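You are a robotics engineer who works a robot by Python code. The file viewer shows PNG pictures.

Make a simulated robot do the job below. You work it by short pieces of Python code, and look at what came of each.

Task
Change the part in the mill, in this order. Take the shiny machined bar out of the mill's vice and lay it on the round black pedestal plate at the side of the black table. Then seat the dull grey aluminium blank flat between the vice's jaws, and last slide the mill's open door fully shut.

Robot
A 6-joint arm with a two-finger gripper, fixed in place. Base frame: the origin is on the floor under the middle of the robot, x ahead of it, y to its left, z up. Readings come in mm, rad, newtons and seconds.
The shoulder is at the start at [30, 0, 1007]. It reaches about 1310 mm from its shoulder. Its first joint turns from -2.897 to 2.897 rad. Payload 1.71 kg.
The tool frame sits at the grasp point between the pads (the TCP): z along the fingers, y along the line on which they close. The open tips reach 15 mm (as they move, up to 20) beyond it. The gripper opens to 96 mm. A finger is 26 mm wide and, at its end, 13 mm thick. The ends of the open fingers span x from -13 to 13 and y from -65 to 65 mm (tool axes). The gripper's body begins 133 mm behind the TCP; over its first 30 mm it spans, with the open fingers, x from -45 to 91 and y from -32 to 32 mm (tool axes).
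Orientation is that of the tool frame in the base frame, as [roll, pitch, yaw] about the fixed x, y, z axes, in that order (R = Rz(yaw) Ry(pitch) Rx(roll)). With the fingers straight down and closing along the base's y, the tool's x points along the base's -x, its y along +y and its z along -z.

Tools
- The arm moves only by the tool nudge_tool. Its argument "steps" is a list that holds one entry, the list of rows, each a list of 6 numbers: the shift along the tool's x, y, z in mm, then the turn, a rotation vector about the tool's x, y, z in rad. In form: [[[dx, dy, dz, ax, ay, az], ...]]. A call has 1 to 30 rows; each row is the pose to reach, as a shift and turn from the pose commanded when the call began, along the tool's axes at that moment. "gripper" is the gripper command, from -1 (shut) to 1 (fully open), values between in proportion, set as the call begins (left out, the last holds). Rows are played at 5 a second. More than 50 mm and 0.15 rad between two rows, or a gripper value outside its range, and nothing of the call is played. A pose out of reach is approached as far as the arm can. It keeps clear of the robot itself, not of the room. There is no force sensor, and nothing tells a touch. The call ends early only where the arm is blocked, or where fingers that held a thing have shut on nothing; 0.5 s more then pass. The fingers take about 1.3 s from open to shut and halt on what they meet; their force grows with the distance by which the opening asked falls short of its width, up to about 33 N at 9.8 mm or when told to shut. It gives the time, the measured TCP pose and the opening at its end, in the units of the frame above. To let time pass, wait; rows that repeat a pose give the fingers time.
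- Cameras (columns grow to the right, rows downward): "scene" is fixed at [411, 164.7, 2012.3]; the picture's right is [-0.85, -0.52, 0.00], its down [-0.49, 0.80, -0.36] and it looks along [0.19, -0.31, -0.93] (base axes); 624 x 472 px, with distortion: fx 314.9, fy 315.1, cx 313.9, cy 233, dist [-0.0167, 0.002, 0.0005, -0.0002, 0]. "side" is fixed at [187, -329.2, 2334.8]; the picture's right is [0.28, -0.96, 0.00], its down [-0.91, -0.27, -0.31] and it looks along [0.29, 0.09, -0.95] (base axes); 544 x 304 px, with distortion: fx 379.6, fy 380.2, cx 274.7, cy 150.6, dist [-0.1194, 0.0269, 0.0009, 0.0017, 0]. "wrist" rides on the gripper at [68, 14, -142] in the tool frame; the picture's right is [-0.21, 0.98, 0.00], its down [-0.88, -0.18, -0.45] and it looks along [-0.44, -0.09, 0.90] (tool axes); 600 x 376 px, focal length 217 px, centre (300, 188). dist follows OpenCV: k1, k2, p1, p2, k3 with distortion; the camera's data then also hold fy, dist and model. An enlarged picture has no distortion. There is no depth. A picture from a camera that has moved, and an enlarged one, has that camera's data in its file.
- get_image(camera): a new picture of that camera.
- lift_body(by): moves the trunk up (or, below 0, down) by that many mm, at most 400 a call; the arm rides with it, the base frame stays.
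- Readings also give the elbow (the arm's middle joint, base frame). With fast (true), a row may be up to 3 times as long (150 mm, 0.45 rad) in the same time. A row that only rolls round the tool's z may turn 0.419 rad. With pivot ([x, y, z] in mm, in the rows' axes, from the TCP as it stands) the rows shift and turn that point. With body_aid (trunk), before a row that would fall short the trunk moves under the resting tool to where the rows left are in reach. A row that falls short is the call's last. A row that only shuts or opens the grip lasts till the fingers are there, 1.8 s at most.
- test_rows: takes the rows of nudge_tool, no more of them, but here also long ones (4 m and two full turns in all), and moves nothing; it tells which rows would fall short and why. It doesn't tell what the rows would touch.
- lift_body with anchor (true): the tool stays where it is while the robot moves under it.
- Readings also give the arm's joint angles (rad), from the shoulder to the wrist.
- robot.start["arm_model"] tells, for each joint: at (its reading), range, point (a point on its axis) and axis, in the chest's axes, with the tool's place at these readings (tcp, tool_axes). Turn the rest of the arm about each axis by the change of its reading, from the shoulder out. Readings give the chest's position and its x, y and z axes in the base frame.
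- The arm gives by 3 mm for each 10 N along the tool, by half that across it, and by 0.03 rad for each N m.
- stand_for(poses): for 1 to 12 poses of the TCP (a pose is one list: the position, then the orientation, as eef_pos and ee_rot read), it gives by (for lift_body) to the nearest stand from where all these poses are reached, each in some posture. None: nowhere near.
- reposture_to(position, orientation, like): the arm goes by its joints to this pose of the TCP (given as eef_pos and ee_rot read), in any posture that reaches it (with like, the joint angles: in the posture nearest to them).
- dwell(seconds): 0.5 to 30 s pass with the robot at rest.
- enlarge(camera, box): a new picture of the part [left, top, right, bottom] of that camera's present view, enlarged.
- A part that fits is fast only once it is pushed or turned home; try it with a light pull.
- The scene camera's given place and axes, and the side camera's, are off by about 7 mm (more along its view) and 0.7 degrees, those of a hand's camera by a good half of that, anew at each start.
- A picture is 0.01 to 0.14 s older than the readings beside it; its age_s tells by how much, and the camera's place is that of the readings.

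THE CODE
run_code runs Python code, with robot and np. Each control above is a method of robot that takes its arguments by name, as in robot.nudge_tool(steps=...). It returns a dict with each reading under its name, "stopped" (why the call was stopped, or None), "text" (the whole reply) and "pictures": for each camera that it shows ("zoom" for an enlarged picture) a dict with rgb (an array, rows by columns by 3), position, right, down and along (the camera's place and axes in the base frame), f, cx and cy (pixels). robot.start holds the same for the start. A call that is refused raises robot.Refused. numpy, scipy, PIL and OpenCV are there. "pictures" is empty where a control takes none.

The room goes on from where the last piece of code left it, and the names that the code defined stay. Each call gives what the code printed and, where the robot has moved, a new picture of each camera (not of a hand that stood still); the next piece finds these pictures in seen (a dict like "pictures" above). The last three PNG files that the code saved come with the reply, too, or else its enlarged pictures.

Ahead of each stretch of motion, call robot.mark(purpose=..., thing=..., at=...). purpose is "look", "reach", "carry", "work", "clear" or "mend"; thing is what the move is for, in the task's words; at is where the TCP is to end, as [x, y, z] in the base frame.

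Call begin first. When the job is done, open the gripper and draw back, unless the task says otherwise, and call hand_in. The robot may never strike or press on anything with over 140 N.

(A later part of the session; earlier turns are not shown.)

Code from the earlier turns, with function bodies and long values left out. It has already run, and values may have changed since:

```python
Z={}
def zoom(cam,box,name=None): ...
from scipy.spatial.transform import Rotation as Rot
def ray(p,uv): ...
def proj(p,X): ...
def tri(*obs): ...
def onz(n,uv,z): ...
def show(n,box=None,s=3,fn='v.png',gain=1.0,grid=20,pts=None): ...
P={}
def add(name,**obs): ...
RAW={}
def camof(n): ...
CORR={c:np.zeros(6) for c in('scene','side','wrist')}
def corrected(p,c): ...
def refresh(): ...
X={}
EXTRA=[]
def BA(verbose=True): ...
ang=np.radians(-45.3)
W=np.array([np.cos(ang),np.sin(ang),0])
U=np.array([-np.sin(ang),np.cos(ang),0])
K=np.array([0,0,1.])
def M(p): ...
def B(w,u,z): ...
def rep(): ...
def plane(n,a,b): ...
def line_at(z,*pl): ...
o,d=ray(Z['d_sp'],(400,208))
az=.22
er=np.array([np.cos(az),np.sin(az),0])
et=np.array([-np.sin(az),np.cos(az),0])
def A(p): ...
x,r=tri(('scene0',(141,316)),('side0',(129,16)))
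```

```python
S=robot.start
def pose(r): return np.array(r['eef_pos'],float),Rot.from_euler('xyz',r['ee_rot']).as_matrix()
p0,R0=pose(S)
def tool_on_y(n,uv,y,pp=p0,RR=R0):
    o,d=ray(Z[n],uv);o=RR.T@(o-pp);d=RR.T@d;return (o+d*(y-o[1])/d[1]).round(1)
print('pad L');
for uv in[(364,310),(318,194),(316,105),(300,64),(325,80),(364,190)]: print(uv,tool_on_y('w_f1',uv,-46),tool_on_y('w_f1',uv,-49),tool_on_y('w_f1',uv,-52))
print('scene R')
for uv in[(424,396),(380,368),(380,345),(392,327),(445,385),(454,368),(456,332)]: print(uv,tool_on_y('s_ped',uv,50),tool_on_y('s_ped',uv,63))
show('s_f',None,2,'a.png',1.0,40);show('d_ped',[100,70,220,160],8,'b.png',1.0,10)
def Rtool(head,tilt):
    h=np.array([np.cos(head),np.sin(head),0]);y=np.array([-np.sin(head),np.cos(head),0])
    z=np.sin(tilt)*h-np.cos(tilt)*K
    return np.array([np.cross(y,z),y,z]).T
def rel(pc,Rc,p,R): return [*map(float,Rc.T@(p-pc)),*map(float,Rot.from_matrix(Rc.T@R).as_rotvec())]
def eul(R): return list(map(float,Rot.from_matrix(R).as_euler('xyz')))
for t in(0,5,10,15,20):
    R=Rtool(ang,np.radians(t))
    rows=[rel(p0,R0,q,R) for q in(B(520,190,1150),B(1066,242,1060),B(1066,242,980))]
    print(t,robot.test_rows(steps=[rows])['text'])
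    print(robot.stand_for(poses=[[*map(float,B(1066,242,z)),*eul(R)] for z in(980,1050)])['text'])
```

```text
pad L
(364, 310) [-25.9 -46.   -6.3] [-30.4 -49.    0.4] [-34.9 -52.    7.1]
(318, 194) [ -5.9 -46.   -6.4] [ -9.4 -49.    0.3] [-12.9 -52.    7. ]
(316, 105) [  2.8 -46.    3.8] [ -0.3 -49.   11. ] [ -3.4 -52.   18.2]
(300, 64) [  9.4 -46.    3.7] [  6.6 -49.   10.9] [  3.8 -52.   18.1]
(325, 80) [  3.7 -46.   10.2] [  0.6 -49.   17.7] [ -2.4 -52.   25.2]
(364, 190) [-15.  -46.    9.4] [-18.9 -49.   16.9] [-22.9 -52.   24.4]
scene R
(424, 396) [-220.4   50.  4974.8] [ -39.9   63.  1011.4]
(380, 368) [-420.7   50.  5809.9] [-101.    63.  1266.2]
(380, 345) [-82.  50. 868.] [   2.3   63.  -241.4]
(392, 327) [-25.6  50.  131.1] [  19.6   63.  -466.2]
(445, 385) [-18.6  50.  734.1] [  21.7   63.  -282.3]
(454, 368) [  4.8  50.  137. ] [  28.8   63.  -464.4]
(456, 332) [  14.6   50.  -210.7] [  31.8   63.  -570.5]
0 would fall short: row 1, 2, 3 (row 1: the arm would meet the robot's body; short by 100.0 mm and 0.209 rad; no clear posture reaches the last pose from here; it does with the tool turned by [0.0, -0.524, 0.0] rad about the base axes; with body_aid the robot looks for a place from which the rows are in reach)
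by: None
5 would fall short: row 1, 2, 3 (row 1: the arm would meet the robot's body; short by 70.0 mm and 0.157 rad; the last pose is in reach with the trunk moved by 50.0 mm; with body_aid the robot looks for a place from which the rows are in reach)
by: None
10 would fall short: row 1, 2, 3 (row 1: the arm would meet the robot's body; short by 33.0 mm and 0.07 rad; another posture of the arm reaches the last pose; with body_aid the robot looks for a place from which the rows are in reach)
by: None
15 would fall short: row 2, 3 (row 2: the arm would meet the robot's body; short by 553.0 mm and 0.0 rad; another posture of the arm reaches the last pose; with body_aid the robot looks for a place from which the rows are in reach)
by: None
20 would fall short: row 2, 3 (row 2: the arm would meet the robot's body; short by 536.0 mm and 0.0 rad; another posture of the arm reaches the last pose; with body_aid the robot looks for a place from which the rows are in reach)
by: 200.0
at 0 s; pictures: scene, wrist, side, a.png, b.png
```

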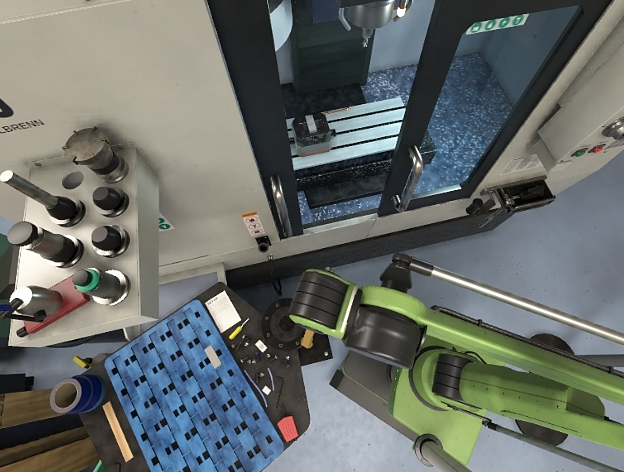

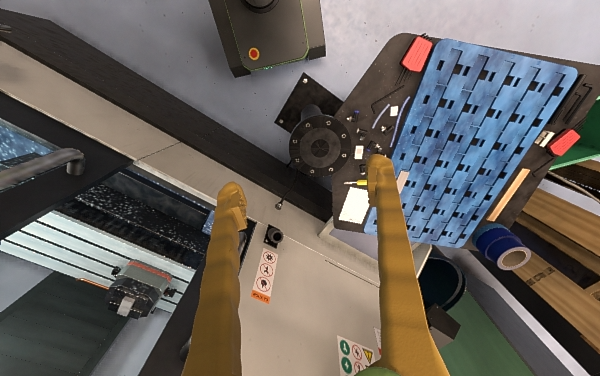

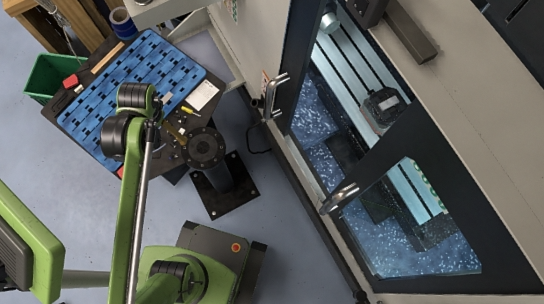

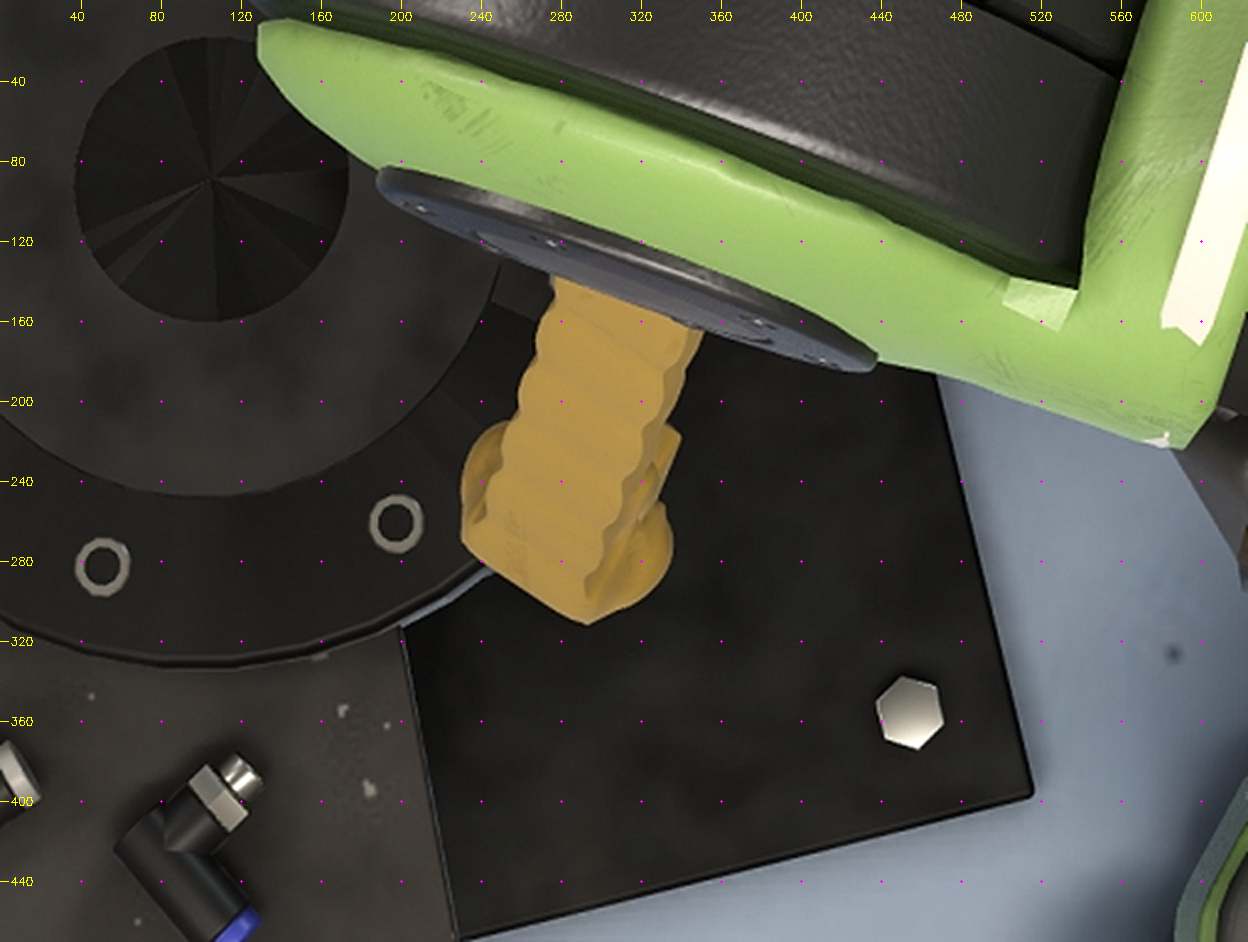

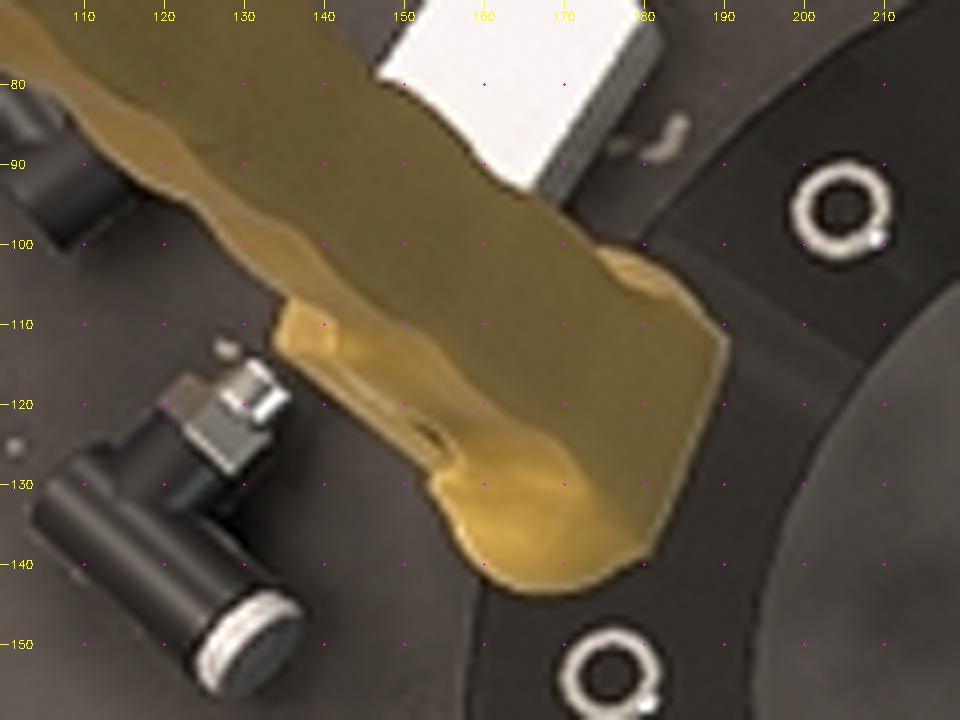

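```python
def test(poses,pc=None,Rc=None):
    pc=p0 if pc is None else pc; Rc=R0 if Rc is None else Rc
    return robot.test_rows(steps=[[rel(pc,Rc,p,R) for p,R in poses]])['text']
rad=np.radians
print(M(p0))
for t in(10,15,20,25,30):
  for w1 in(580,640):
    R=Rtool(ang,rad(t))
    ps=[(B(500,320,1220),Rtool(ang*.5,rad(t*.3))),(B(w1,220,1150),Rtool(ang*.9,rad(t*.6))),(B(750,205,1110),R),(B(950,225,1080),R),(B(1066,242,1030),R),(B(1066,242,975),R)]
    print(t,w1,test(ps))
```

```text
[ 259.4  391.3 1281.4]
10 580 would fall short: row 1, 2, 3, 4, 5, 6 (row 1: the arm would meet the robot's body; short by 68.0 mm and 0.105 rad; another posture of the arm reaches the last pose; with body_aid the robot looks for a place from which the rows are in reach)
10 640 would fall short: row 1, 2, 3, 4, 5, 6 (row 1: the arm would meet the robot's body; short by 68.0 mm and 0.105 rad; another posture of the arm reaches the last pose; with body_aid the robot looks for a place from which the rows are in reach)
15 580 would fall short: row 1, 2, 3, 4, 5, 6 (row 1: the arm would meet the robot's body; short by 63.0 mm and 0.105 rad; another posture of the arm reaches the last pose; with body_aid the robot looks for a place from which the rows are in reach)
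15 640 would fall short: row 1, 2, 3, 4, 5, 6 (row 1: the arm would meet the robot's body; short by 63.0 mm and 0.105 rad; another posture of the arm reaches the last pose; with body_aid the robot looks for a place from which the rows are in reach)
20 580 would fall short: row 1, 2, 3, 4, 5, 6 (row 1: the arm would meet the robot's body; short by 56.0 mm and 0.087 rad; another posture of the arm reaches the last pose; with body_aid the robot looks for a place from which the rows are in reach)
20 640 would fall short: row 1, 2, 3, 4, 5, 6 (row 1: the arm would meet the robot's body; short by 56.0 mm and 0.087 rad; another posture of the arm reaches the last pose; with body_aid the robot looks for a place from which the rows are in reach)
25 580 would fall short: row 1, 2, 3, 4, 5, 6 (row 1: the arm would meet the robot's body; short by 50.0 mm and 0.087 rad; another posture of the arm reaches the last pose; with body_aid the robot looks for a place from which the rows are in reach)
25 640 would fall short: row 1, 2, 3, 4, 5, 6 (row 1: the arm would meet the robot's body; short by 50.0 mm and 0.087 rad; another posture of the arm reaches the last pose; with body_aid the robot looks for a place from which the rows are in reach)
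30 580 would fall short: row 1, 2, 3, 4, 5, 6 (row 1: the arm would meet the robot's body; short by 43.0 mm and 0.07 rad; another posture of the arm reaches the last pose; with body_aid the robot looks for a place from which the rows are in reach)
30 640 would fall short: row 1, 2, 3, 4, 5, 6 (row 1: the arm would meet the robot's body; short by 43.0 mm and 0.07 rad; another posture of the arm reaches the last pose; with body_aid the robot looks for a place from which the rows are in reach)
at 0 s; pictures: scene, wrist, side
```

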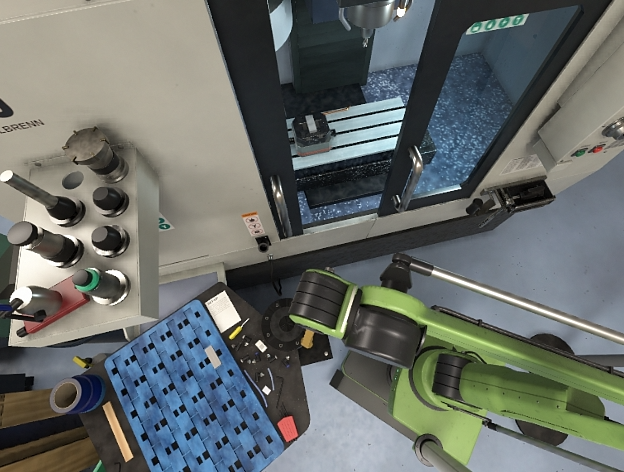

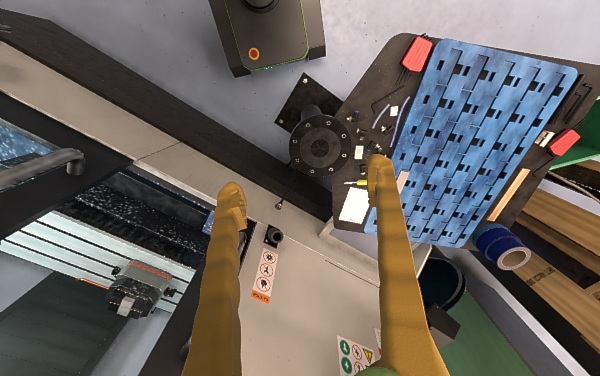

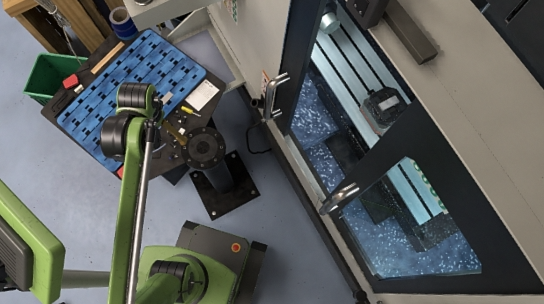

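```python
import re
def cyl(r,a,z): return np.array([30+r*np.cos(rad(a)),r*np.sin(rad(a)),z])
def first(t):
    m=re.search(r'\(row (\d+): ([^;]*); short by ([\d.]+)',t)
    return (int(m.group(1)),m.group(2)[-22:],float(m.group(3))) if m else t[:30]
azs=[12,5,0,-5,-10,-15,-20,-25,-30,-35,-40,-45]
for z in(950,1050,1150,1280,1400):
    for r in(430,500,560,620,700):
        f=first(test([(cyl(r,a,z),Rtool(rad(a),0)) for a in azs]))
        print(z,r,(azs[f[0]-1],f[1:]) if isinstance(f,tuple) else f)
zoom('scene',[380,300,624,472],'s_rob');zoom('side',[0,150,280,304],'d_rob')
```

```text
950 430 (-10, (" meet the robot's body", 30.0))
950 500 every row is in reach
950 560 every row is in reach
950 620 every row is in reach
950 700 every row is in reach
1050 430 (-35, (" meet the robot's body", 10.0))
1050 500 (-10, (" meet the robot's body", 32.0))
1050 560 every row is in reach
1050 620 every row is in reach
1050 700 every row is in reach
1150 430 (-45, (" meet the robot's body", 10.0))
1150 500 (-10, (" meet the robot's body", 15.0))
1150 560 every row is in reach
1150 620 every row is in reach
1150 700 every row is in reach
1280 430 (-40, (" meet the robot's body", 6.0))
1280 500 (-15, (" meet the robot's body", 43.0))
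1280 560 every row is in reach
1280 620 every row is in reach
1280 700 every row is in reach
1400 430 (-40, (" meet the robot's body", 35.0))
1400 500 (-10, (" meet the robot's body", 36.0))
1400 560 every row is in reach
1400 620 every row is in reach
1400 700 every row is in reach
s_rob (471, 624, 3) {'position': array([ 411. ,  164.7, 2012.3]), 'right': array([-0.854, -0.521,  0.   ]), 'down': array([-0.486,  0.796, -0.359]), 'along': array([ 0.187, -0.307, -0.933]), 'f': 783.6, 'cx': -164.9, 'cy': -139.9, 'age_s': 0.05}
d_rob (307, 544, 3) {'position': array([ 187. , -329.2, 2334.8]), 'right': array([ 0.284, -0.959,  0.   ]), 'down': array([-0.912, -0.27 , -0.307]), 'along': array([ 0.294,  0.087, -0.952]), 'f': 677.2, 'cx': 534.5, 'cy': 5.8, 'age_s': 0.046}
at 0 s; pictures: scene, wrist, side, 076_zoom.png, 077_zoom.png
```

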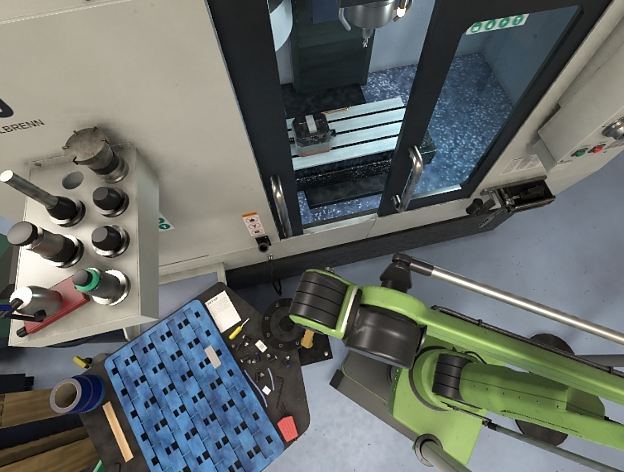

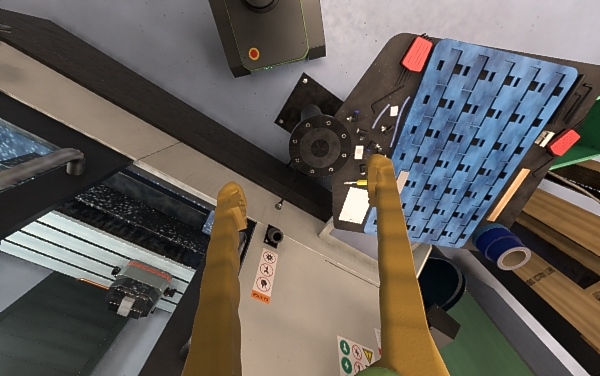

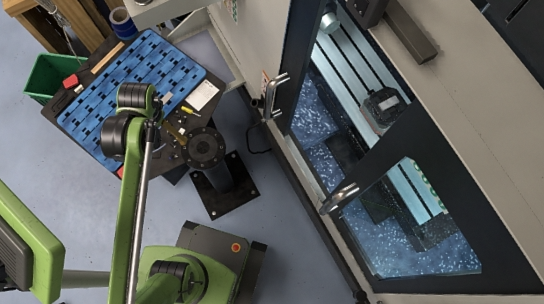

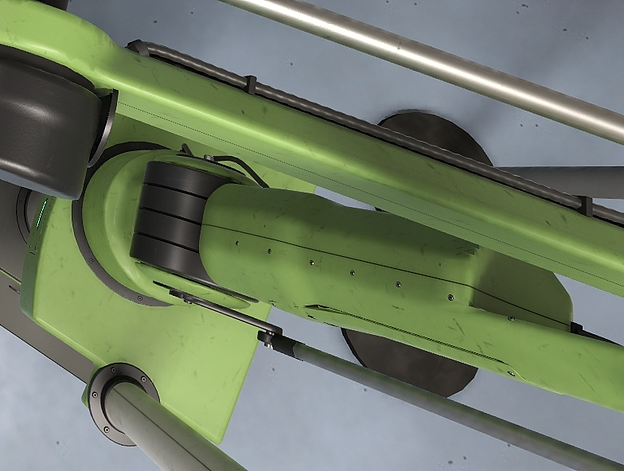

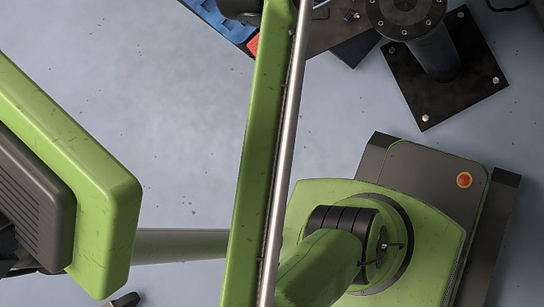

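```python
arc=[(cyl(520,5,1260),Rtool(rad(-6),0)),(cyl(580,-4,1230),Rtool(rad(-15),rad(2))),(cyl(600,-15,1200),Rtool(rad(-27),rad(5))),(cyl(630,-26,1170),Rtool(rad(-38),rad(8)))]
for t in(5,8,10,12,15,20):
    R=Rtool(ang,rad(t))
    ps=arc+[(B(720,195,1130),R),(B(950,225,1080),R),(B(1066,242,1020),R),(B(1066,242,975),R),(B(1076,242,975),R),(B(1086,242,975),R),(B(1096,242,975),R),(B(1116,242,975),R)]
    print(t,test(ps))
    print('  blank',test([(np.array([762,367,z]),Rtool(rad(-22),rad(t))) for z in(900,770)]+[(np.array([595,122,z]),Rtool(rad(-22),rad(t))) for z in(900,770)]))
```

```text
5 would fall short: row 7, 8, 9, 10, 11, 12 (row 7: the arm is stretched; short by 30.0 mm and 0.0 rad; no clear posture reaches the last pose from here; with body_aid the robot looks for a place from which the rows are in reach)
  blank every row is in reach
8 would fall short: row 7, 9, 10, 11, 12 (row 7: the arm is stretched; short by 13.0 mm and 0.0 rad; no clear posture reaches the last pose from here; it does with the tool turned by [-0.367, -0.367, 0.0] rad about the base axes; with body_aid the robot looks for a place from which the rows are in reach)
  blank every row is in reach
10 would fall short: row 10, 11, 12 (row 10: the arm is stretched; short by 10.0 mm and 0.0 rad; no clear posture reaches the last pose from here; it does with the tool turned by [-0.367, -0.367, 0.0] rad about the base axes; with body_aid the robot looks for a place from which the rows are in reach)
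  blank every row is in reach
12 would fall short: row 11, 12 (row 11: the arm is stretched; short by 11.0 mm and 0.0 rad; no clear posture reaches the last pose from here; it does with the tool turned by [-0.017, -0.524, 0.07] rad about the base axes; with body_aid the robot looks for a place from which the rows are in reach)
  blank every row is in reach
15 would fall short: row 12 (row 12: the arm is stretched; short by 17.0 mm and 0.0 rad; the last pose is in reach with the trunk moved by 100.0 mm; with body_aid the robot looks for a place from which the rows are in reach)
  blank every row is in reach
20 every row is in reach
  blank every row is in reach
at 0 s; pictures: scene, wrist, side
```

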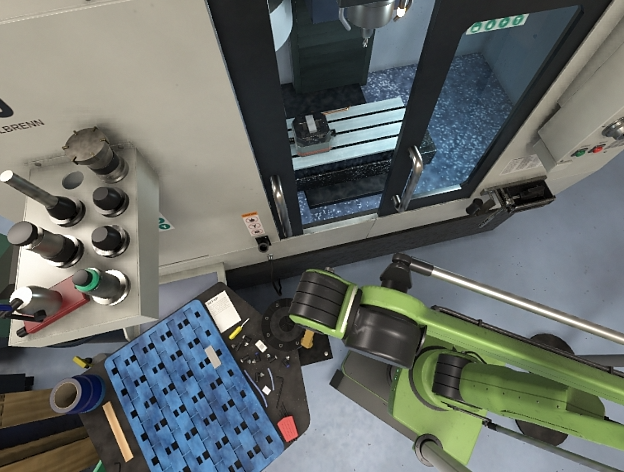

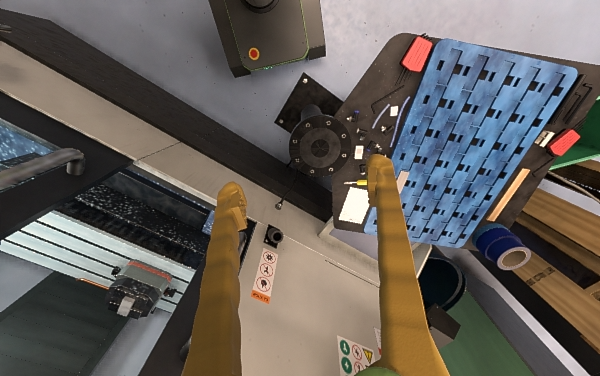

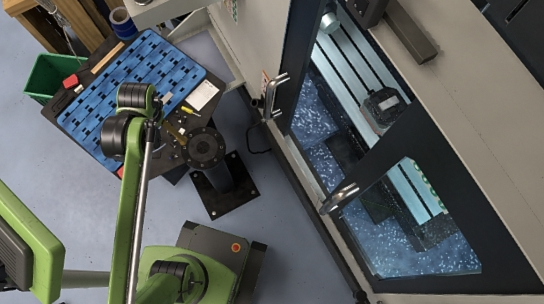

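```python
from scipy.interpolate import CubicSpline, PchipInterpolator
for uv,ws in(((122,100),(950,1050,1150)),((280,85),(1000,1050)),((305,128),(1000,1050))):
    o,d=ray(Z['s_sp'],uv);print(uv,[M(o+d*(w-o@W)/(d@W)) for w in ws])
CMD=[p0.copy(),R0.copy()]
LAST=S
def path(wps,step=42,rstep=.11,ease=(3,3),nmin=2):
    ps=np.array([CMD[0]]+[w[0] for w in wps],float)
    rv=np.array([np.zeros(3)]+[Rot.from_matrix(CMD[1].T@w[1]).as_rotvec() for w in wps])
    seg=np.maximum(np.linalg.norm(np.diff(ps,axis=0),axis=1)/step,np.linalg.norm(np.diff(rv,axis=0),axis=1)/rstep)+1e-6
    s=np.r_[0,np.cumsum(seg)]
    Mx=np.array([W,U,K])
    sp=PchipInterpolator(s,np.c_[ps@Mx.T,rv]);ss=np.linspace(0,s[-1],600);q=sp(ss)
    L=np.r_[0,np.cumsum(np.maximum(np.linalg.norm(np.diff(q[:,:3],axis=0),axis=1)/step,np.linalg.norm(np.diff(q[:,3:],axis=0),axis=1)/rstep)+1e-9)]
    n=nmin
    while True:
        v=np.array([min(1,(i+1)/ease[0],(n-i)/ease[1]) for i in range(n)])
        if v.sum()>=L[-1]: break
        n+=1
    q=sp(np.interp(np.cumsum(v)/v.sum()*L[-1],L,ss))
    return [(a[:3]@Mx,CMD[1]@Rot.from_rotvec(a[3:]).as_matrix()) for a in q]
def G(gap): return float(np.clip(2*gap/96-1,-1,1))
def play(poses,grip=None,check=True):
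    global LAST
    for i in range(0,len(poses),30):
        ch=poses[i:i+30];rows=[rel(CMD[0],CMD[1],p,R) for p,R in ch]
        if check:
            t=robot.test_rows(steps=[rows])['text']
            assert 'every row' in t,t
        kw={} if grip is None else {'gripper':grip}
        LAST=r=robot.nudge_tool(steps=[rows],**kw)
        CMD[0],CMD[1]=ch[-1][0].copy(),ch[-1][1].copy()
        p,R=pose(r)
        print('t',r['clock'],'pos',p,'mill',M(p),'err',(p-CMD[0]).round(1),'rot err',Rot.from_matrix(CMD[1].T@R).as_rotvec(),'gap',r['finger_gap'],'stopped',r['stopped'],'q',r['joint angles'],'trunk',r['trunk travel left (down, up)'])
        if r['stopped']: print(r['text']);raise RuntimeError('stopped')
    return r
POSE={}
def snap(cam,name,box=None):
    r=robot.get_image(camera=cam) if box is None else robot.enlarge(camera=cam,box=[int(round(b)) for b in box])
    p=r['pictures'][cam if box is None else 'zoom'];RAW[name]=p;Z[name]=corrected(p,CORR[cam]);POSE[name]=pose(LAST);return Z[name]
def snapat(cam,name,Xp,half):
    f=snap(cam,name+'_full');c=proj(f,Xp);h,w=f['rgb'].shape[:2];hy=half*h/w
    cx=np.clip(c[0],half,w-half);cy=np.clip(c[1],hy,h-hy)
    return snap(cam,name,[cx-half,cy-hy,cx+half,cy+hy])
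TILT=rad(15);RV=Rtool(ang,TILT)
arc=[(cyl(525,5,1255),Rtool(rad(-7),0)),(cyl(585,-4,1215),Rtool(rad(-16),rad(1))),(cyl(605,-15,1175),Rtool(rad(-27),rad(4))),(cyl(635,-25,1140),Rtool(rad(-37),rad(8)))]
pl=path(arc+[(B(720,200,1105),Rtool(ang,rad(13))),(B(950,225,1070),RV)])
print(len(pl))
for p,R in pl: print(M(p),M(p-252*R[:,2]))
robot.mark(purpose='reach',thing='shiny machined bar',at=list(map(float,pl[-1][0])))
play(pl,G(52))
```

```text
(122, 100) [array([ 950. ,  301. , 1488.1]), array([1050. ,  286.4, 1419.9]), array([1150. ,  271.9, 1351.8])]
(280, 85) [array([1000. ,  162.3, 1444. ]), array([1050. ,  146.9, 1409.3])]
(305, 128) [array([1000. ,  137.6, 1403.6]), array([1050. ,  120.7, 1366.4])]
22
[ 271.   398.  1278.8] [ 271.4  398.3 1530.8]
[ 294.6  410.1 1273. ] [ 295.   410.3 1525. ]
[ 331.9  422.7 1262.6] [ 332.1  422.8 1514.6]
[ 370.7  424.8 1250.3] [ 370.5  424.7 1502.3]
[ 408.7  420.2 1236.4] [ 407.5  419.5 1488.4]
[ 445.7  411.9 1221.4] [ 442.8  410.2 1473.3]
[ 480.1  396.9 1206.2] [ 474.5  394.  1458.1]
[ 507.5  369.7 1192.9] [ 497.7  365.6 1444.7]
[ 532.   339.6 1180.6] [ 517.6  334.4 1432.1]
[ 557.3  310.1 1168.2] [ 537.7  304.3 1419.3]
[ 580.6  278.7 1156.5] [ 555.1  272.8 1407.1]
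[ 606.3  249.5 1144.4] [ 574.1  244.2 1394.2]
[ 638.4  228.1 1131.3] [ 598.2  224.  1380. ]
[ 673.   210.6 1118.6] [ 623.9  208.7 1365.7]
[ 710.7  200.5 1107.2] [ 654.9  200.4 1353. ]
[ 750.5  200.1 1098.3] [ 691.8  200.1 1343.4]
[ 790.5  200.8 1090.2] [ 729.5  200.9 1334.7]
[ 830.6  203.1 1083. ] [ 767.7  203.1 1327.1]
[ 870.7  207.5 1077.1] [ 806.5  207.5 1320.8]
[ 910.6  214.7 1072.7] [ 845.7  214.7 1316.2]
[ 937.   221.2 1070.7] [ 871.8  221.2 1314.1]
[ 950.  225. 1070.] [ 884.8  225.  1313.4]
t 5.7 pos [ 827.9 -516.1 1072.7] mill [ 949.2  225.4 1072.7] err [-0.3  0.9  2.7] rot err [-0.     0.002  0.001] gap 52.4 stopped None q [0.572, 0.677, 0.0, 1.717, -0.049, 1.304, 0.227] trunk [-174.0, 216.0]
at 6 s; pictures: scene, wrist, side
```

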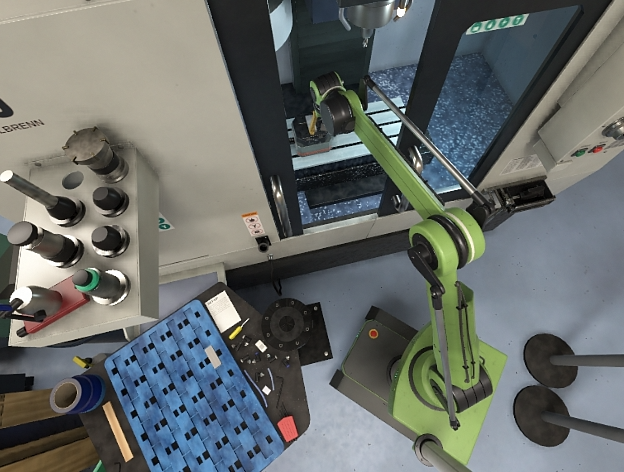

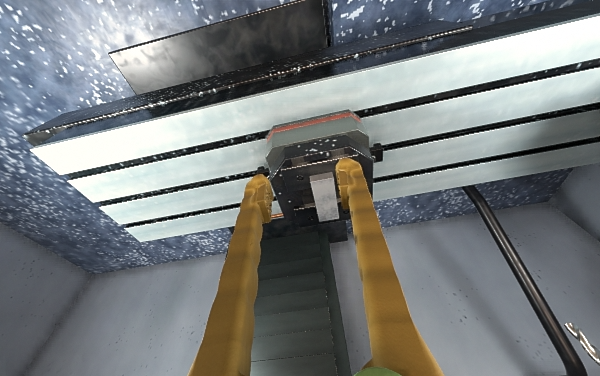

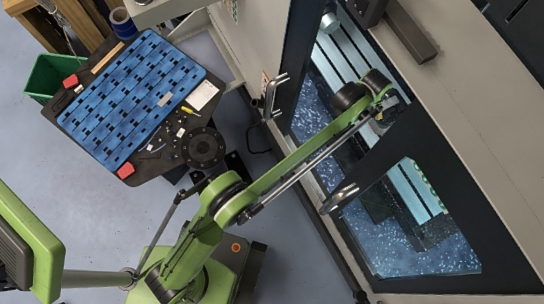

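```python
barc=np.mean([X[n] for n in('bFL','bFR','bNL','bNR')],0)
snap('wrist','w_v1',[245,150,385,235])
show('w_v1',None,2,'a.png',1.5,40,[proj(Z['w_v1'],X[n]) for n in X if n[0] in 'bhj' and n[:3] not in('blk','hex')])
snap('scene','s_v1',[285,55,395,145]);show('s_v1',None,2,'b.png',1.3,40)
snap('side','d_bl1',[125,78,205,122]);show('d_bl1',[170,60,390,250],4,'c.png',1.2,20)
```

```text
at 6 s; pictures: a.png, b.png, c.png
```

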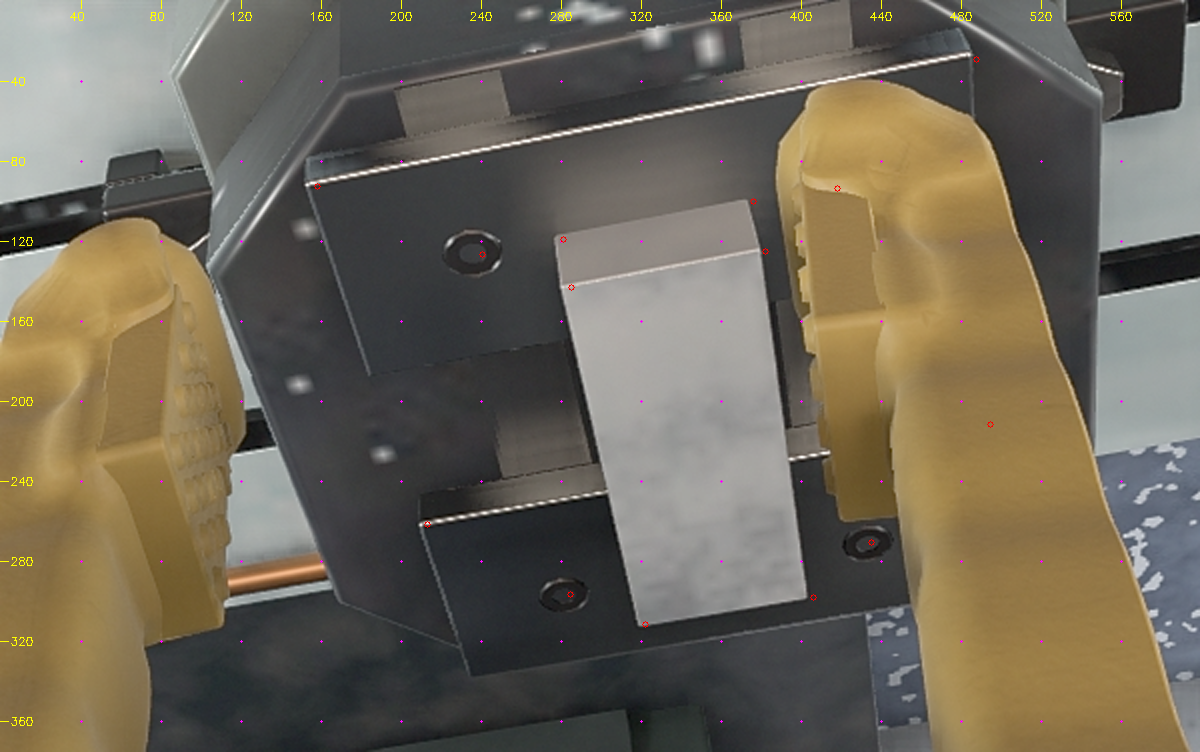

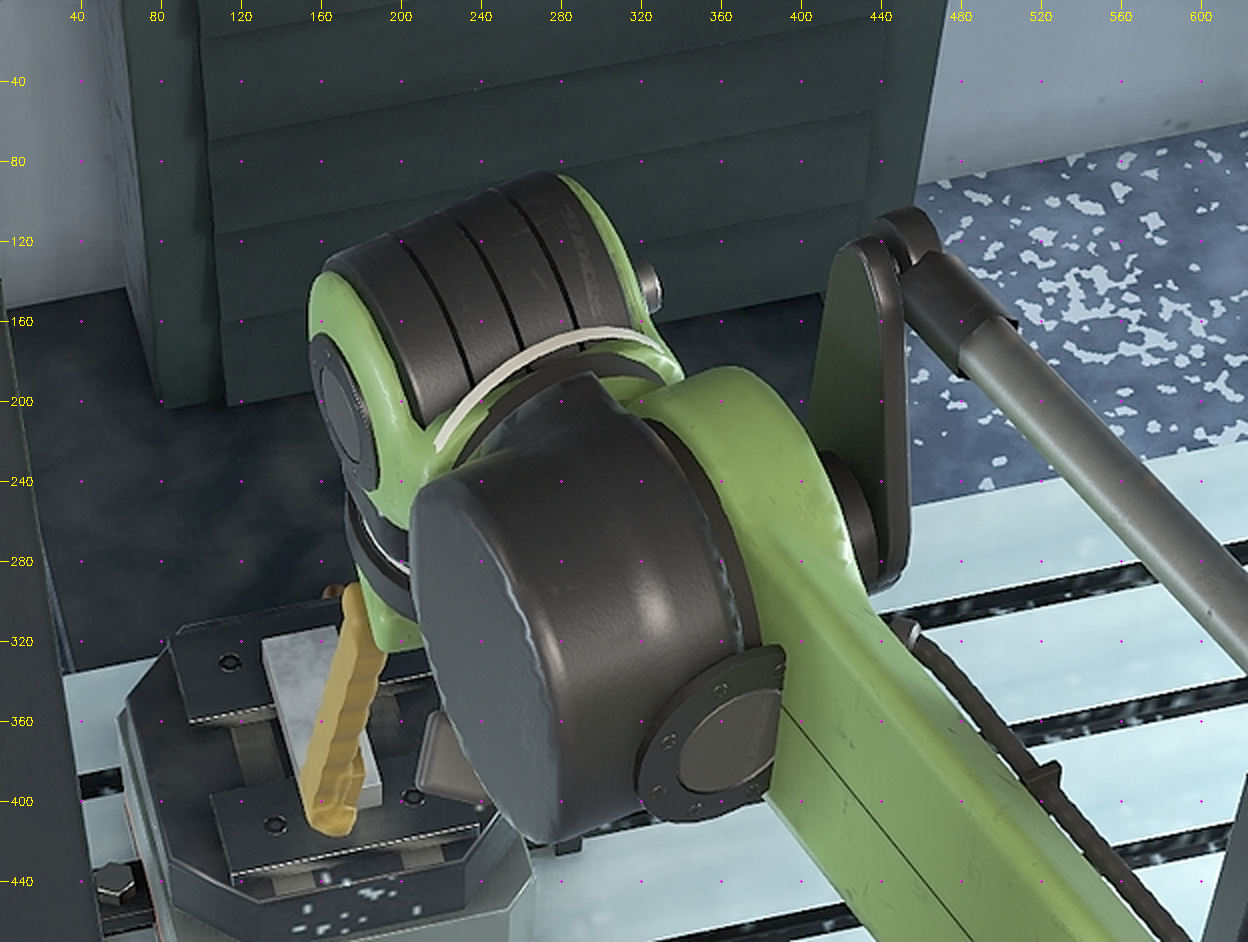

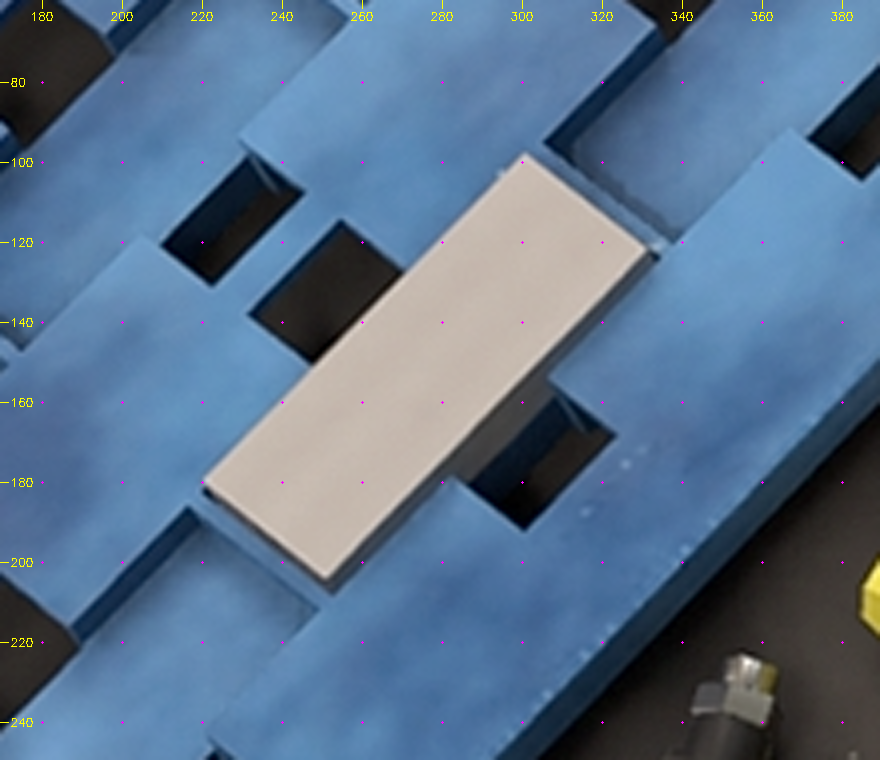

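```python
for n,uv in dict(hNR=(235.5,125.7),hFR=(281.3,296.5),hFL=(433,271),bNR=(280.5,143.3),bNL=(380,124),bFR=(318.5,312.5),bFL=(402.5,297.5),bNRlo=(276.5,118),bNLlo=(372.5,99.5),jNR=(152,91.5),jNL=(485,26),jFNR=(209,262)).items(): add(n,w_v1=uv)
add('blk1',s_blank=(288.5,187),d_bl1=(331.5,122));add('blk2',s_blank=(245,218),d_bl1=(300.7,97.7));add('blk3',s_blank=(310.5,336),d_bl1=(220.3,180.3));add('blk4',s_blank=(354,304.5),d_bl1=(251,204.7))
P['blk1'].pop('d_blank');P['blk2'].pop('d_blank');P['blk2'].pop('w_blank');P['blk3'].pop('w_blank');P['blk4'].pop('w_blank')
add('blk2',w_f2=(380.5,262));add('blk3',w_f2=(432,146.5));add('blk4',w_f2=(385.5,138.7))
add('rc1',s_blank=(339.5,209.5),d_bl1=(323.5,168.3));add('rc2',s_blank=(359,242.7),d_bl1=(300.7,192))
add('rc3',s_blank=(242.5,278.7),d_bl1=(254.7,114.3),w_f2=(423.5,223.5));add('rc4',s_blank=(261.7,313.3),d_bl1=(231.3,138),w_f2=(438,190.3))
add('rc5',s_blank=(230.5,288),d_bl1=(245.7,107.7),w_f2=(437,225.5));add('rc6',s_blank=(249.3,322.3),d_bl1=(222.5,131),w_f2=(451.7,192.7))
BA(False)
for n in X:
    if n[:2] in('bl','pe','bF','bN','hF','hN','jN','jF','rc'): print(n,X[n].round(1),M(X[n]),[round(float(np.linalg.norm(proj(Z[k],X[n])-uv)),1) for k,uv in P[n].items()])
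zj=X['hFR'][2]
print('near jaw inner corner',M(onz('w_v1',(184,187),zj)),'far outer',M(onz('w_v1',(234,337),zj)))
o,d=ray(Z['w_v1'],(209.5,246));print('jaw bottom',M(o+d*(M(X['jFNR'])[0]-o@W)/(d@W)))
pp,RR=pose(LAST)
for uv in[(111,312),(80,218),(87,142),(72,109),(122,210)]: print(uv,[tool_on_y('w_v1',uv,y,pp,RR) for y in(-26,-27.5,-29)])
for uv in[(419,260),(408,157),(401,92),(388,85)]: print(uv,[tool_on_y('w_v1',uv,y,pp,RR) for y in(26,27.5,29)])
```

```text
scene [-5.901 -8.184  7.208] [ 0.512 -1.084  0.084]
side [-2.206 -0.264 -1.305] [-0.309  0.091  0.206]
wrist [-1.09  -3.987 -1.024] [-0.198 -0.464 -0.33 ]
hFL [ 968.8 -596.5  963.9] [1105.4  269.   963.9] [0.3, 0.1, 0.4, 0.1]
hFR [ 929.  -636.2  963.9] [1105.7  212.9  963.9] [0.5, 0.5, 0.5, 0.2]
hNL [ 910.2 -537.9  963.9] [1022.6  268.7  963.9] [0.2, 0.1, 0.1]
hNR [ 870.4 -577.3  963.9] [1022.5  212.6  963.9] [0.1, 0.3, 0.1, 0.1]
bFL [ 957.5 -603.6  976.2] [1102.6  256.   976.2] [0.4, 0.1, 0.3, 0.2]
bFR [ 936.5 -625.3  976.1] [1103.2  225.9  976.1] [0.2, 0.8, 0.3, 0.2]
bNR [ 880.1 -568.2  975.7] [1022.9  225.9  975.7] [0.4, 0.5, 0.3, 0.2]
bNL [ 901.  -546.7  976. ] [1022.3  255.9  976. ] [0.1, 0.3, 0.8, 0.3]
bNRlo [ 879.6 -568.1  963.9] [1022.5  225.6  963.9] [0.5, 0.8, 0.0, 0.1]
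bNLlo [ 900.7 -546.7  964. ] [1022.2  255.6  964. ] [0.3, 0.0, 0.1, 0.1]
jNL [ 913.  -509.3  962.6] [1004.2  290.8  962.6] [0.6, 1.1, 0.6, 0.1]
jNR [ 842.  -579.9  963. ] [1004.4  190.6  963. ] [0.3, 0.4, 0.5, 0.2]
jFNL [ 967.6 -563.7  962.5] [1081.3  291.3  962.5] [0.3, 0.2, 0.2]
jFNR [ 896.7 -634.8  962.9] [1081.9  190.8  962.9] [0.2, 0.4, 0.0, 0.1]
ped [593.5 122.3 752.4] [330.6 507.9 752.4] [0.4, 1.2, 0.5]
blk1 [793.  337.8 761.9] [317.6 801.3 761.9] [0.0, 0.1]
blk2 [804.6 365.5 761.7] [306.2 829.  761.7] [0.5, 0.1, 0.2]
blk3 [729.7 396.5 761.3] [231.4 797.5 761.3] [0.1, 0.2, 0.1]
blk4 [718.6 368.9 761.4] [243.2 770.2 761.4] [0.7, 0.3, 0.3]
rc1 [759.7 332.2 757.6] [298.2 773.7 757.6] [0.1, 0.1]
rc2 [737.9 340.8 758.1] [276.8 764.2 758.1] [0.2, 0.4]
rc3 [785.5 394.4 755.9] [272.2 835.7 755.9] [0.5, 0.3, 0.2]
rc4 [763.8 403.2 755.5] [250.6 826.5 755.5] [0.1, 0.7, 0.1]
rc5 [787.9 402.1 757.3] [268.5 842.9 757.3] [0.7, 0.6, 0.4]
rc6 [766.5 410.9 757. ] [247.1 833.8 757. ] [0.5, 0.6, 0.3]
near jaw inner corner [1043.8  190.9  963.9] far outer [1124.3  191.2  963.9]
jaw bottom [1081.9  191.2  955.1]
(111, 312) [array([-12.2, -26. , -14.2]), array([-15.4, -27.5,  -9.4]), array([-18.5, -29. ,  -4.6])]
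(80, 218) [array([  6.3, -26. , -14.5]), array([  3.8, -27.5,  -9.7]), array([  1.4, -29. ,  -5. ])]
(87, 142) [array([ 11.7, -26. ,   2.4]), array([  9.5, -27.5,   7.7]), array([  7.2, -29. ,  13.1])]
(72, 109) [array([ 19.2, -26. ,  -0.5]), array([ 17.2, -27.5,   4.8]), array([ 15.2, -29. ,  10.1])]
(122, 210) [array([ -7.2, -26. ,  11.8]), array([-10.1, -27.5,  17.5]), array([-13.1, -29. ,  23.2])]
(419, 260) [array([-17.5,  26. ,  -6. ]), array([-28.8,  27.5,  11.1]), array([-40.1,  29. ,  28.2])]
(408, 157) [array([  5.5,  26. , -12.1]), array([-2.9, 27.5,  4.3]), array([-11.3,  29. ,  20.7])]
(401, 92) [array([ 17.7,  26. , -15.2]), array([10.9, 27.5,  0.8]), array([ 4.1, 29. , 16.7])]
(388, 85) [array([10.3, 26. ,  6. ]), array([ 2.6, 27.5, 24.7]), array([-5.2, 29. , 43.4])]
at 6 s; pictures: none, as the robot has not moved
```

```python
barc=np.mean([X[n] for n in('bFL','bFR','bNL','bNR')],0);print(barc,M(barc))
wv,uv_=1062.7,240.9
tgt=B(wv-1.6,uv_,985.5)
robot.mark(purpose='reach',thing='shiny machined bar',at=list(map(float,tgt)))
play(path([(B(1025,237,1040),RV),(tgt-20*RV[:,2],RV)],step=35))
snap('wrist','w_v2',[235,140,395,240])
show('w_v2',None,2,'a.png',1.5,40,[proj(Z['w_v2'],X[n]) for n in X if n[0] in 'bhj' and n[:3] not in('blk','hex')])
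snap('scene','s_v2',[270,80,370,155]);show('s_v2',None,2,'b.png',1.3,40)
```

```text
[ 918.793 -585.936  976.004] [1062.8  240.9  976. ]
t 7.4 pos [ 913.  -580.4 1007.7] mill [1054.7  240.7 1007.7] err [-1.   0.7  2.9] rot err [-0.     0.003  0.001] gap 52.4 stopped None q [0.579, 0.986, 0.0, 1.609, -0.047, 1.306, 0.218] trunk [-174.0, 216.0]
at 7 s; pictures: scene, wrist, side, a.png, b.png
```

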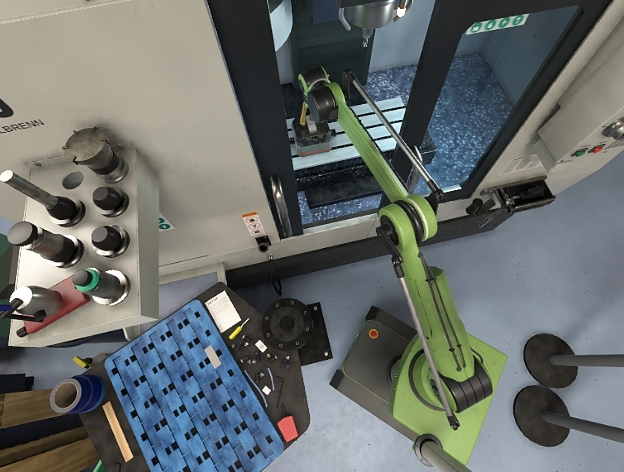

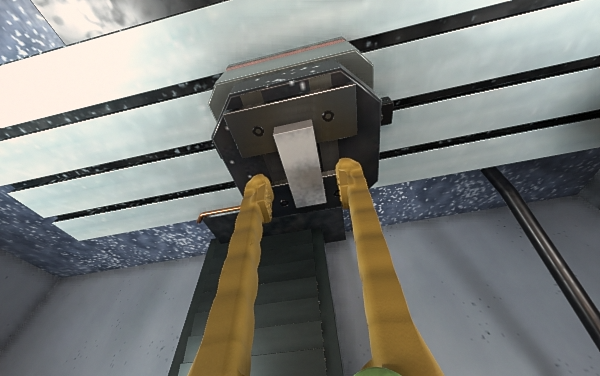

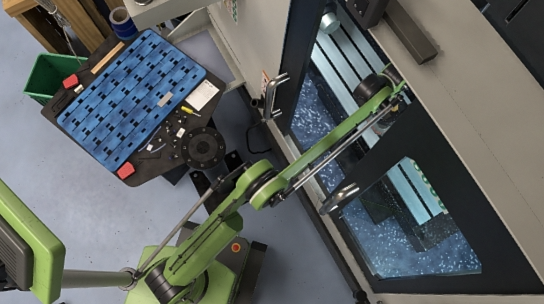

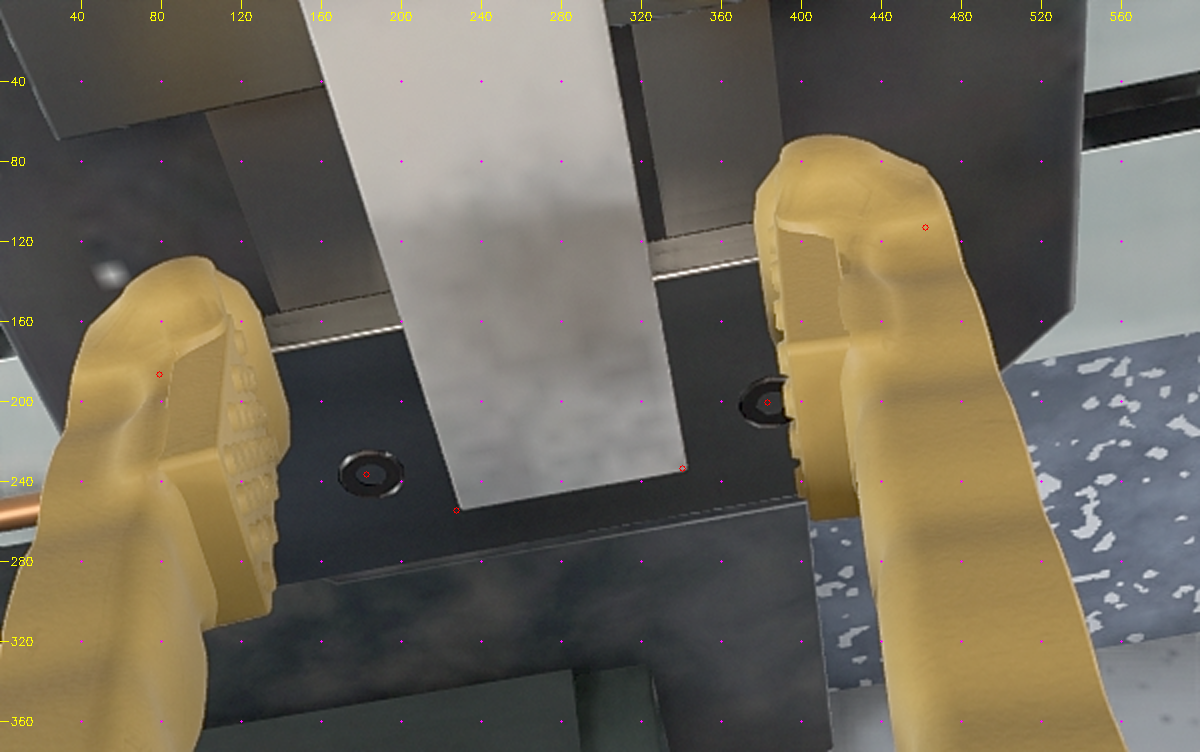

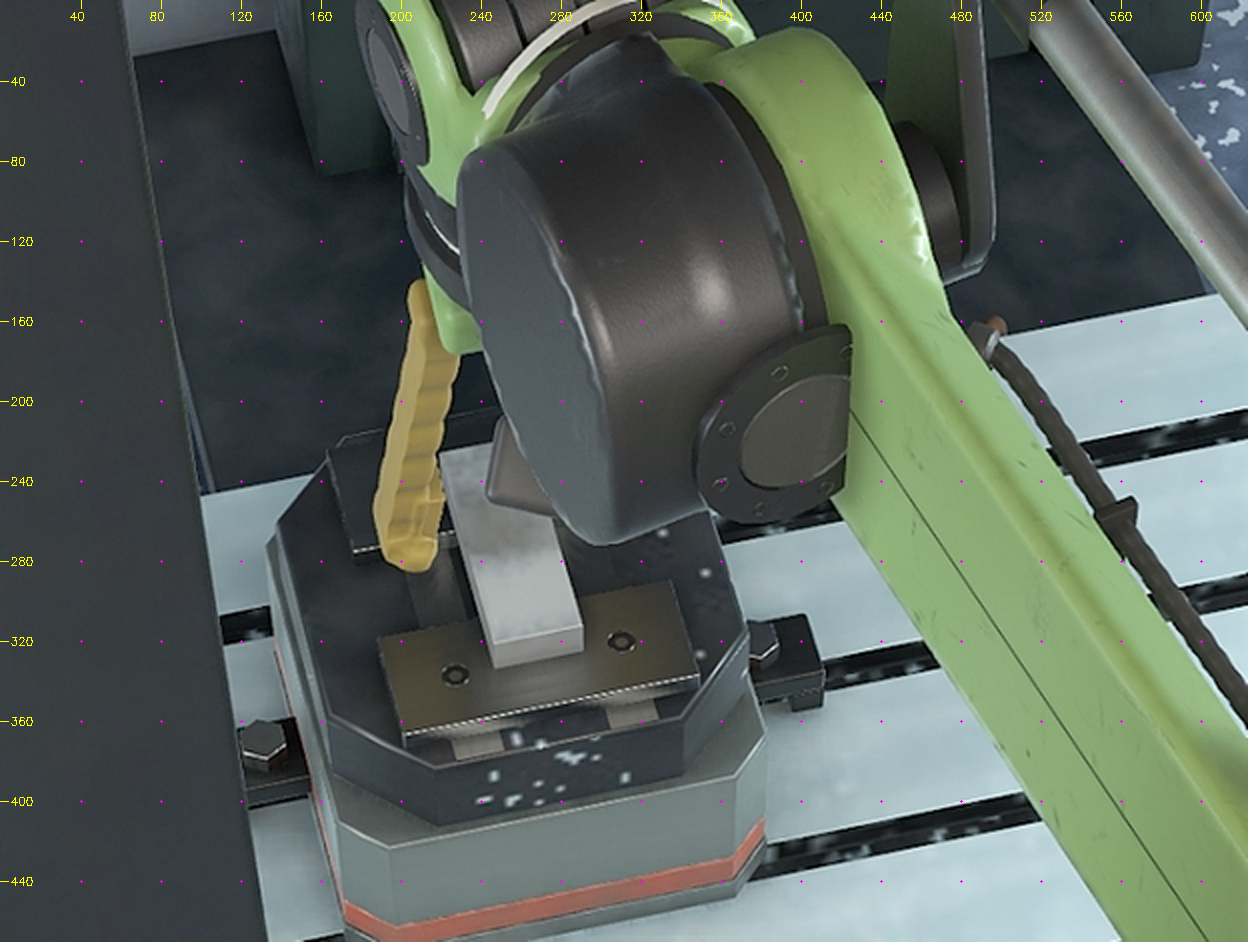

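```python
snap('wrist','w_v2b',[195,75,405,215])
OFF=B(-1.2,-0.2,2.9)
tgt=B(wv-1.6,uv_,984.0)
play(path([(tgt-OFF,RV)],step=15,ease=(2,2)))
play([(CMD[0],CMD[1])],-1)
snap('wrist','w_v3',[200,80,400,240])
show('w_v3',None,2,'a.png',1.5,40,[proj(Z['w_v3'],X[n]) for n in X if n[0] in 'bhj' and n[:3] not in('blk','hex')])
snap('scene','s_v3',[270,90,370,165]);show('s_v3',[100,100,400,380],3,'b.png',1.3,40)
show('w_v2b',None,2,'c.png',1.5,40,[proj(Z['w_v2b'],X[n]) for n in X if n[0] in 'bhj' and n[:3] not in('blk','hex')])
```

```text
t 8.5 pos [ 916.6 -584.9  982.2] mill [1060.5  240.1  982.2] err [-2.   0.6  1.1] rot err [-0.     0.003  0.001] gap 52.4 stopped None q [0.579, 1.012, 0.0, 1.639, -0.047, 1.304, 0.218] trunk [-174.0, 216.0]
t 9.5 pos [ 915.8 -585.6  982.7] mill [1060.4  239.   982.7] err [-2.8 -0.1  1.6] rot err [-0.001 -0.003 -0.   ] gap 30.1 stopped None q [0.579, 1.007, 0.0, 1.644, -0.049, 1.299, 0.218] trunk [-174.0, 216.0]
at 10 s; pictures: scene, wrist, side, a.png, b.png, c.png
```

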